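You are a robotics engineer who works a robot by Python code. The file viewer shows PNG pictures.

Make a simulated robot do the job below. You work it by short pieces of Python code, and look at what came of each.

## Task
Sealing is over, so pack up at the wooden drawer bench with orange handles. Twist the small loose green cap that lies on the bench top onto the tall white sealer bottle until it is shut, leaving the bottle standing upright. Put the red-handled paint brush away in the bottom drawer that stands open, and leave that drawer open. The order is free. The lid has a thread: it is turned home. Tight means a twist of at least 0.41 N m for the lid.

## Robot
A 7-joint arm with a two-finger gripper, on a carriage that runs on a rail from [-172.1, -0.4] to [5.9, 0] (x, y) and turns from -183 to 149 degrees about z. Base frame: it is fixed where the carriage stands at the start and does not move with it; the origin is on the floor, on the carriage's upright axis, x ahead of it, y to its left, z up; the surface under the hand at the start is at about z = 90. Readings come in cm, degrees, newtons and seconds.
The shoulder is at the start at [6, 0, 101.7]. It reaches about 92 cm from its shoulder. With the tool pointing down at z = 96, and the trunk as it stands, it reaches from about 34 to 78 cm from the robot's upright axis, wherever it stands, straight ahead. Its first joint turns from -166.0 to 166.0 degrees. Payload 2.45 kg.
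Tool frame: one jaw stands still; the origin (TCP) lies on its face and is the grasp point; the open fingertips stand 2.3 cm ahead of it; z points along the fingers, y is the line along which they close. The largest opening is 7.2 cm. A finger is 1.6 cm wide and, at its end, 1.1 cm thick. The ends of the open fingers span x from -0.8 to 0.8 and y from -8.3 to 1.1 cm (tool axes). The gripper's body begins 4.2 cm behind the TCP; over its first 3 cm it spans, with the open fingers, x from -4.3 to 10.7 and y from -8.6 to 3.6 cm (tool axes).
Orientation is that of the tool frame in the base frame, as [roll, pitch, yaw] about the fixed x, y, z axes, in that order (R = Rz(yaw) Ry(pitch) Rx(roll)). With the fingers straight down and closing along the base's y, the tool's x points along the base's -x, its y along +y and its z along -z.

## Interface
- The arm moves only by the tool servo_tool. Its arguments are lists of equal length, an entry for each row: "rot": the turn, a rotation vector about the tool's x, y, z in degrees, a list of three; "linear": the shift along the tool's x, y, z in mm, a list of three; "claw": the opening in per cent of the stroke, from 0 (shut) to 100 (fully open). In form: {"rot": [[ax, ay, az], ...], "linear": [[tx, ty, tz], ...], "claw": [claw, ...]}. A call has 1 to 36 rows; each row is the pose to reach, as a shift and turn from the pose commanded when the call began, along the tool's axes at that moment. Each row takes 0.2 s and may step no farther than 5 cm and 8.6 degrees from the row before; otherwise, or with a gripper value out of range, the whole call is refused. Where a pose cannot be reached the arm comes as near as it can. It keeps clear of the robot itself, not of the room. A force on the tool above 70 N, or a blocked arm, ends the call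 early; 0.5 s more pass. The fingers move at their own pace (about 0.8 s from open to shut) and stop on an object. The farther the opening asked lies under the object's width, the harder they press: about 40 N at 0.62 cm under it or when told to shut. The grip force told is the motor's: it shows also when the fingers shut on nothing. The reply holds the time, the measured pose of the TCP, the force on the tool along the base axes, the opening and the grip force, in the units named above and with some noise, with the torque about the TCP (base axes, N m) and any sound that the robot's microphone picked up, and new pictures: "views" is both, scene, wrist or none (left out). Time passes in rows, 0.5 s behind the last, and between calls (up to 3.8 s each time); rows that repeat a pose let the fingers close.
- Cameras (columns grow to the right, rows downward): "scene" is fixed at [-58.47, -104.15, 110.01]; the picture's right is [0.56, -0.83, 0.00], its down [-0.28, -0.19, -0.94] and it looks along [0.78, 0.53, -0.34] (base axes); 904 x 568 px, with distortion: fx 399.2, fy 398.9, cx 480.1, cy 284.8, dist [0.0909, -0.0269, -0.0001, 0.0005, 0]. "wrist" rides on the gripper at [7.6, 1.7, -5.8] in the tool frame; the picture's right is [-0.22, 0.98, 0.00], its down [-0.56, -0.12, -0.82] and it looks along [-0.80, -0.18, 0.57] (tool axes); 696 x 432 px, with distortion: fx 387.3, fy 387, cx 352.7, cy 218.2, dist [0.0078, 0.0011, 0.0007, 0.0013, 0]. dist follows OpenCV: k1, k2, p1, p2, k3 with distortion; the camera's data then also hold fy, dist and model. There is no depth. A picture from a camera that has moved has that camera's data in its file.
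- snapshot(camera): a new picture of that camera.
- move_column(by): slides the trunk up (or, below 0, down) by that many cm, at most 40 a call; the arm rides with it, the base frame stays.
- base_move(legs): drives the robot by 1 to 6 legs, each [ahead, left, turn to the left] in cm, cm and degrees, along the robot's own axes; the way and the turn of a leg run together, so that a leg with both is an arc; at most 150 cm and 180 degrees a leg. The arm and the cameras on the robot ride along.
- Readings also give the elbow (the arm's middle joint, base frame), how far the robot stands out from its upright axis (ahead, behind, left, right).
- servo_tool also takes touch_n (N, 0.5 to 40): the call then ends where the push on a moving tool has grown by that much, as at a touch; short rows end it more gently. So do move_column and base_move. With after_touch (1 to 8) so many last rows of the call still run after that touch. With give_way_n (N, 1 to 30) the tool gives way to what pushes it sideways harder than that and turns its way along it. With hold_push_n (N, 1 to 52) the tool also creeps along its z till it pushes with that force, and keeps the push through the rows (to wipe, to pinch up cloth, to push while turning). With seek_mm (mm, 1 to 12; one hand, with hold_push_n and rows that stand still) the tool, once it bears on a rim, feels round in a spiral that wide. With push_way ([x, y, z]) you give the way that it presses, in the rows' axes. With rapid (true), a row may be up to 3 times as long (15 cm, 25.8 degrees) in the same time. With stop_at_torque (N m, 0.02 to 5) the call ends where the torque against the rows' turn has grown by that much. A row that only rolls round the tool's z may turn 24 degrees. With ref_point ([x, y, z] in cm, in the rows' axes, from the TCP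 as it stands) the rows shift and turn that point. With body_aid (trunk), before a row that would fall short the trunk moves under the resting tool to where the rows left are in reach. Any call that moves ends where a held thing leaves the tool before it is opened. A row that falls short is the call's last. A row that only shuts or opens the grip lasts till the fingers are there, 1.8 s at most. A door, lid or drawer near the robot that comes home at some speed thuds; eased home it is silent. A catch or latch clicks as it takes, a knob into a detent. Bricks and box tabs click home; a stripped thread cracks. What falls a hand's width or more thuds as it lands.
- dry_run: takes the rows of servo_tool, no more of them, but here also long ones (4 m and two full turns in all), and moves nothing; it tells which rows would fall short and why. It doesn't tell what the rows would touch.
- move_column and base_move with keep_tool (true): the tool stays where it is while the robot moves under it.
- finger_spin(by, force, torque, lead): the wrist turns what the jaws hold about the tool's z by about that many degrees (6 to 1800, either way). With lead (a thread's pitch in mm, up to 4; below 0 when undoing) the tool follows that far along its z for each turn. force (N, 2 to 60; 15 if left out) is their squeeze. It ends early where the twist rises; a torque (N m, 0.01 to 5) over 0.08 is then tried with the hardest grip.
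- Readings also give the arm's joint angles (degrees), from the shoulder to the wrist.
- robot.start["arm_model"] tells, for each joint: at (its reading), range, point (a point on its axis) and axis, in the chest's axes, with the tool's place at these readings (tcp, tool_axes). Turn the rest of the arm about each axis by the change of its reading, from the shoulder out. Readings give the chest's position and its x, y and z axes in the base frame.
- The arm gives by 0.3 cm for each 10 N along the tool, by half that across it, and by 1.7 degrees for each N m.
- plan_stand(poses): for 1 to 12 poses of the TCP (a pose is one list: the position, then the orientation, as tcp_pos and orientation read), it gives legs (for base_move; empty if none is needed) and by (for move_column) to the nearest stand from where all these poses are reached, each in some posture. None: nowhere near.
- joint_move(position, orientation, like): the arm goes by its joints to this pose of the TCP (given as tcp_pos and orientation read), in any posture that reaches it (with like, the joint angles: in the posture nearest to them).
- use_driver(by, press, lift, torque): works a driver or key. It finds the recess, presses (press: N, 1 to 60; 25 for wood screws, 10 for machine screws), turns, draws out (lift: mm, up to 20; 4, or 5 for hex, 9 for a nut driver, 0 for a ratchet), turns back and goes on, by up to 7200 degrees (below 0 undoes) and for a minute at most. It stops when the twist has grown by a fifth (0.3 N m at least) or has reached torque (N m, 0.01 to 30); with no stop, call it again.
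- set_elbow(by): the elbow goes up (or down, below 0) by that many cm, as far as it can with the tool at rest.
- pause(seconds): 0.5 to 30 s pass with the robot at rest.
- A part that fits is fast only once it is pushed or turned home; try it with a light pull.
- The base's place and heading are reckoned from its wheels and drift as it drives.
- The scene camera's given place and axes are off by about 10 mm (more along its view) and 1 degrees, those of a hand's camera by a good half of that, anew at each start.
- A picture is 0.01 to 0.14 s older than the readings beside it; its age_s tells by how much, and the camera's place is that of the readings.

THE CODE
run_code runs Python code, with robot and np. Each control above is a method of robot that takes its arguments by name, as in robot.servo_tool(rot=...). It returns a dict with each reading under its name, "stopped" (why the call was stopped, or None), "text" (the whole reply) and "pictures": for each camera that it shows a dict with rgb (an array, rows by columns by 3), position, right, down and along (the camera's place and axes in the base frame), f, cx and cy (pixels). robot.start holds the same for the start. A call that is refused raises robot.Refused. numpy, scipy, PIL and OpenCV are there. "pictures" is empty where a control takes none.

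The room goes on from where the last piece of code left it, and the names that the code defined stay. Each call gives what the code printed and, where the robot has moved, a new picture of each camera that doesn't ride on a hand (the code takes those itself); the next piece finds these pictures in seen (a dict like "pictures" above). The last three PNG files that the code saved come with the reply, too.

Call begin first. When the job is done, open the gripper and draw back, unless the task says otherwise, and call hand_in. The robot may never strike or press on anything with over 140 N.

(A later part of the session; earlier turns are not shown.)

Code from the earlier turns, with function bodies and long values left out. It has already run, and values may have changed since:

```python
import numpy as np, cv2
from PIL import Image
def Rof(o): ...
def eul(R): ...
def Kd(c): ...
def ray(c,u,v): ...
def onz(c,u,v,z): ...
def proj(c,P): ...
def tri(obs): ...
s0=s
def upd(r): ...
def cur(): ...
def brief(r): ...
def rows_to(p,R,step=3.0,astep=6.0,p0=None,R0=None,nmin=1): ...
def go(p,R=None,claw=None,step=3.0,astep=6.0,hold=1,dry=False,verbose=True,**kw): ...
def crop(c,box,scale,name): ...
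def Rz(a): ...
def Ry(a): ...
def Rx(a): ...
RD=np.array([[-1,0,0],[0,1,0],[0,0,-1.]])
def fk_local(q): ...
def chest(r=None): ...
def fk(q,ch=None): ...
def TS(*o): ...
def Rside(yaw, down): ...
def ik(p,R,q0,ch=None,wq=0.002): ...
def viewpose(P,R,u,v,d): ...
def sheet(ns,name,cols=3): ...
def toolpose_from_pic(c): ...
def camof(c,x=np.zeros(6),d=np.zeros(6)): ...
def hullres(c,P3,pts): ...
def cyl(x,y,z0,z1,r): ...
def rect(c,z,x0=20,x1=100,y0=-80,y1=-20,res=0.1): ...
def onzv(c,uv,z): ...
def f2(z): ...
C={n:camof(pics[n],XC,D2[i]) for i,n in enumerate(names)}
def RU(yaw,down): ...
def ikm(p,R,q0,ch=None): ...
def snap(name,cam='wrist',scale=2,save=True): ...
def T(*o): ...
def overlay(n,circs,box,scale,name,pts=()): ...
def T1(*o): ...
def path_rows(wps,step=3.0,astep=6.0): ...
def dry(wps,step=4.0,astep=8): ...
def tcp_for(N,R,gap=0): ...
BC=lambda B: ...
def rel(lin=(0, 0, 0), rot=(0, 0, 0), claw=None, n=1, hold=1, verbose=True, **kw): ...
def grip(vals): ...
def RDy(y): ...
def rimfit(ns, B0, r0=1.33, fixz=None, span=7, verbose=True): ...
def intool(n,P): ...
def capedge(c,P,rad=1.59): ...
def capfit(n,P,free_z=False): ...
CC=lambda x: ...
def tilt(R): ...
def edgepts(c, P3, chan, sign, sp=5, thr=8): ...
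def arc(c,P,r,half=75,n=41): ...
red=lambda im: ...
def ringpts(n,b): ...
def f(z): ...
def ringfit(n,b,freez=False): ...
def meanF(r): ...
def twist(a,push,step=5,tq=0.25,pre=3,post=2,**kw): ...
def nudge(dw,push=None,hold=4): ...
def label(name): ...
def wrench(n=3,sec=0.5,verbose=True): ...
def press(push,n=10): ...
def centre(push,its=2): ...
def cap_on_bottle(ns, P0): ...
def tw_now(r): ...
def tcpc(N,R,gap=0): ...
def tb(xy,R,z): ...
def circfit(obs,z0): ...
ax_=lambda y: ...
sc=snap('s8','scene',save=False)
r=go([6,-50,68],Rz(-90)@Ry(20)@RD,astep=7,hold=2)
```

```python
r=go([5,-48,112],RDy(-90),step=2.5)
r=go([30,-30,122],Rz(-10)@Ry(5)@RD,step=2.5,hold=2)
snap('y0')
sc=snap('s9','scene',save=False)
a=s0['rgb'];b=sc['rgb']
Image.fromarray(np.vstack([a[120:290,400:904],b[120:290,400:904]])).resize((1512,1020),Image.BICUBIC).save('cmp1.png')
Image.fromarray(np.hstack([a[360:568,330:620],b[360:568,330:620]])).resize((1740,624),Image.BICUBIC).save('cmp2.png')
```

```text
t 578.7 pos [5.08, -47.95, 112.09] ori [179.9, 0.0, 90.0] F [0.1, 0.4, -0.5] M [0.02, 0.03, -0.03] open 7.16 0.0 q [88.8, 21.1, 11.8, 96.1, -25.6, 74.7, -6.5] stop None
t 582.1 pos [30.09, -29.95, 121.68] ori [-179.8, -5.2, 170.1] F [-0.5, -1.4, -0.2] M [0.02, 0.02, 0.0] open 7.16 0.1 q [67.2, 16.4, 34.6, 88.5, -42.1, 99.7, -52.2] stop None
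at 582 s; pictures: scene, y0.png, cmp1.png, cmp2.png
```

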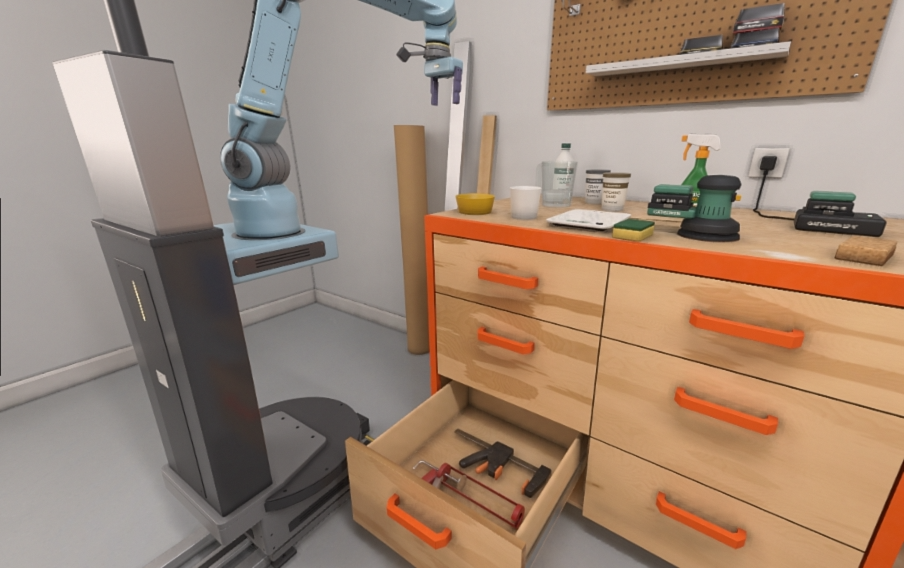

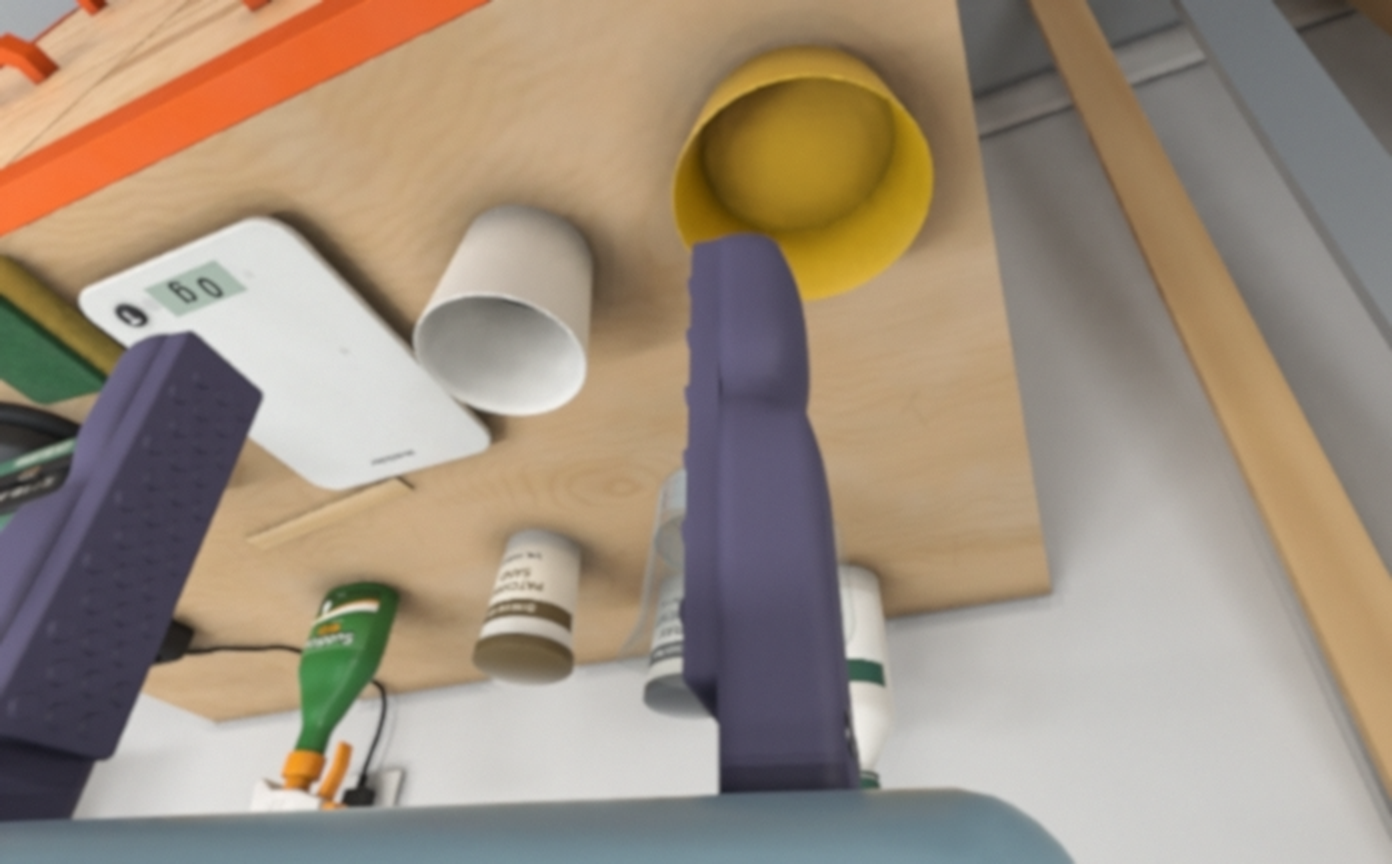

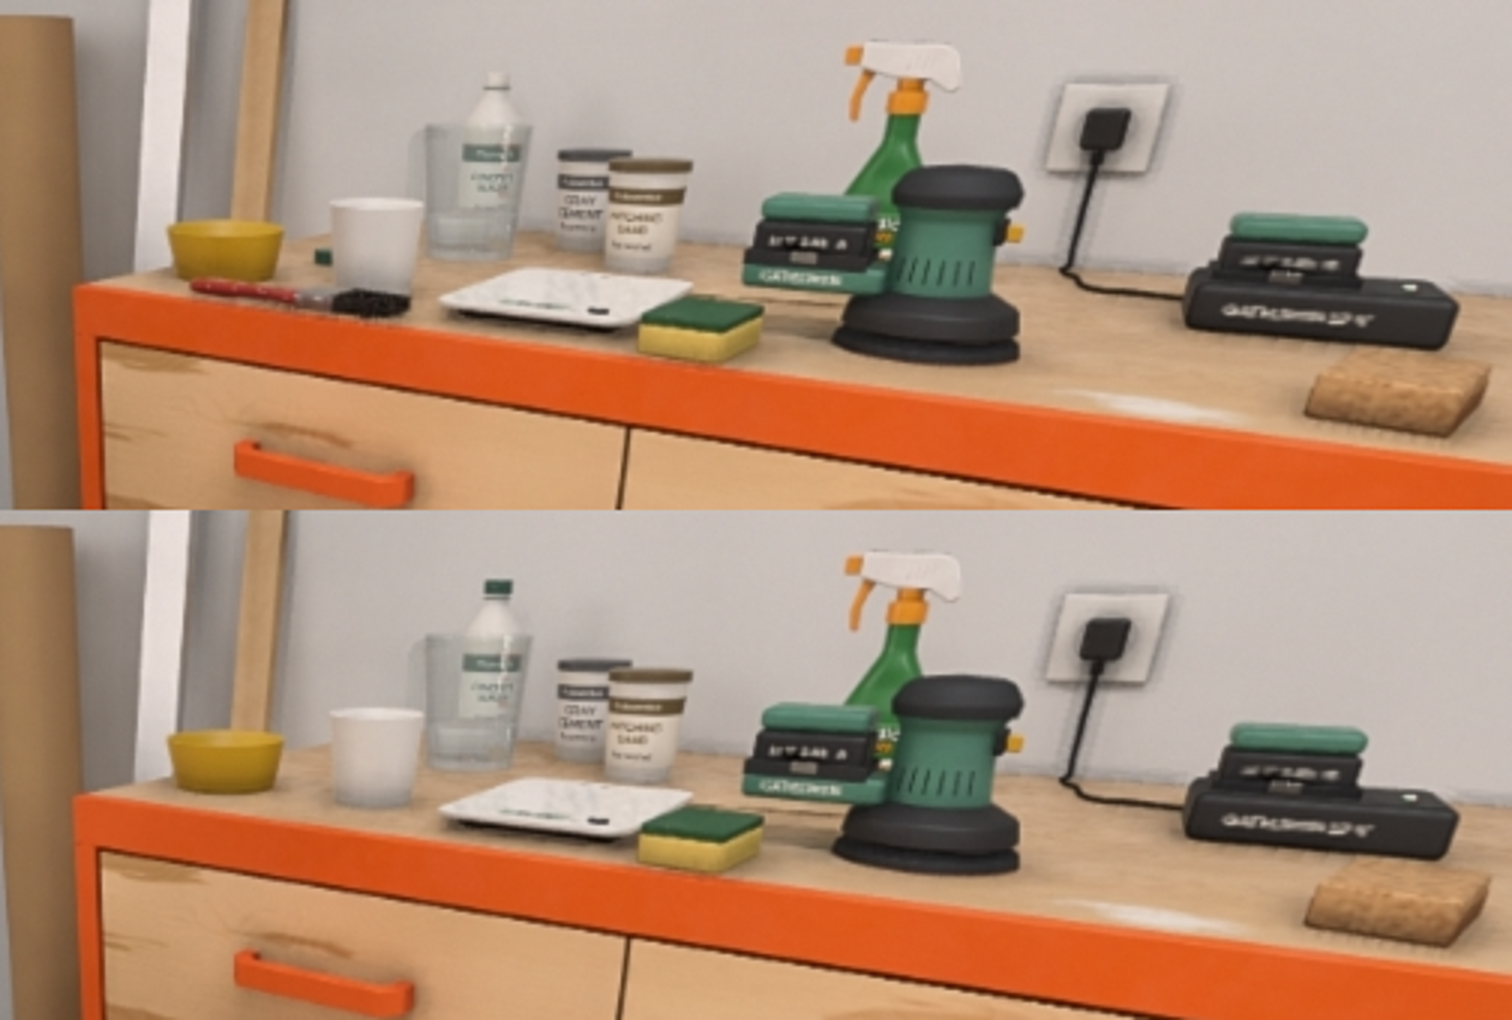

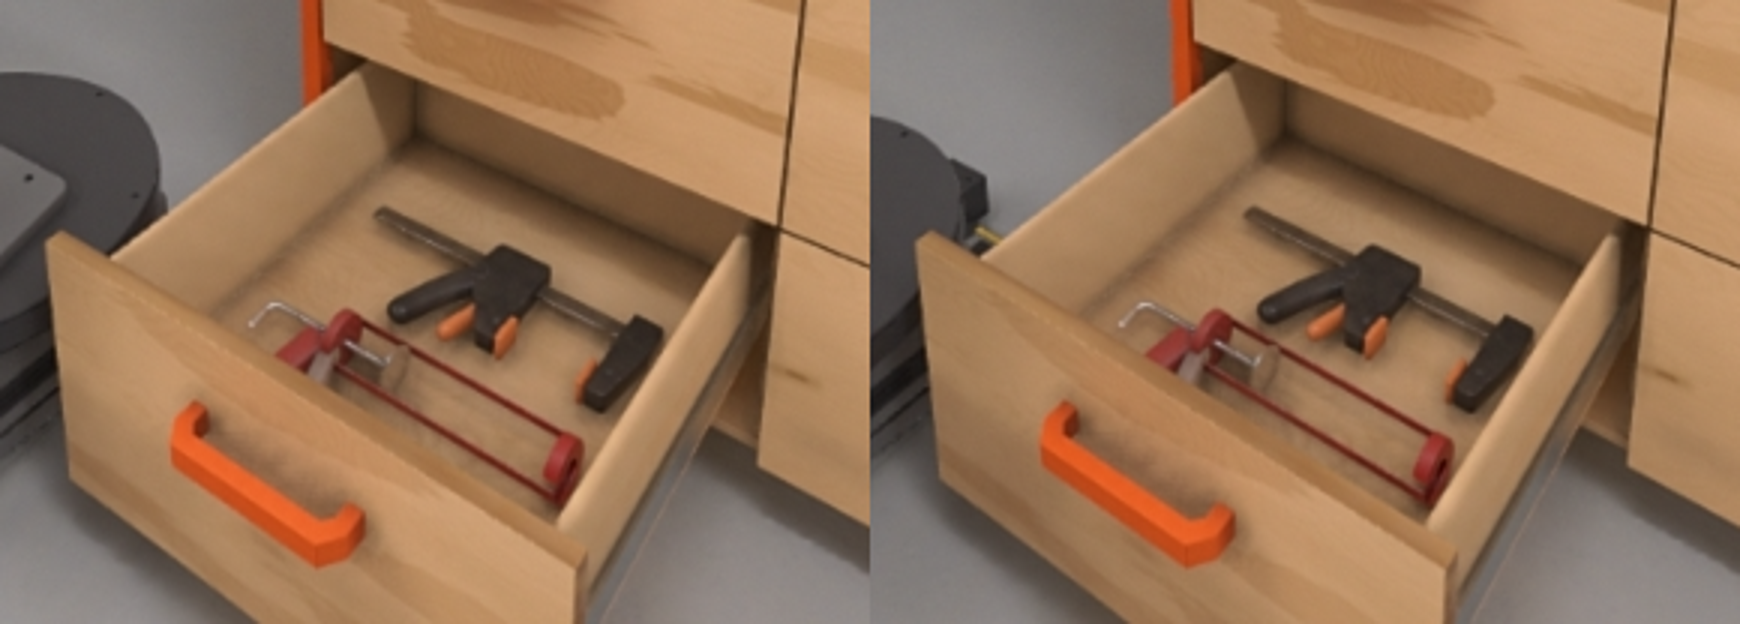

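Request:
hand_in()

```text
Handed in.
```

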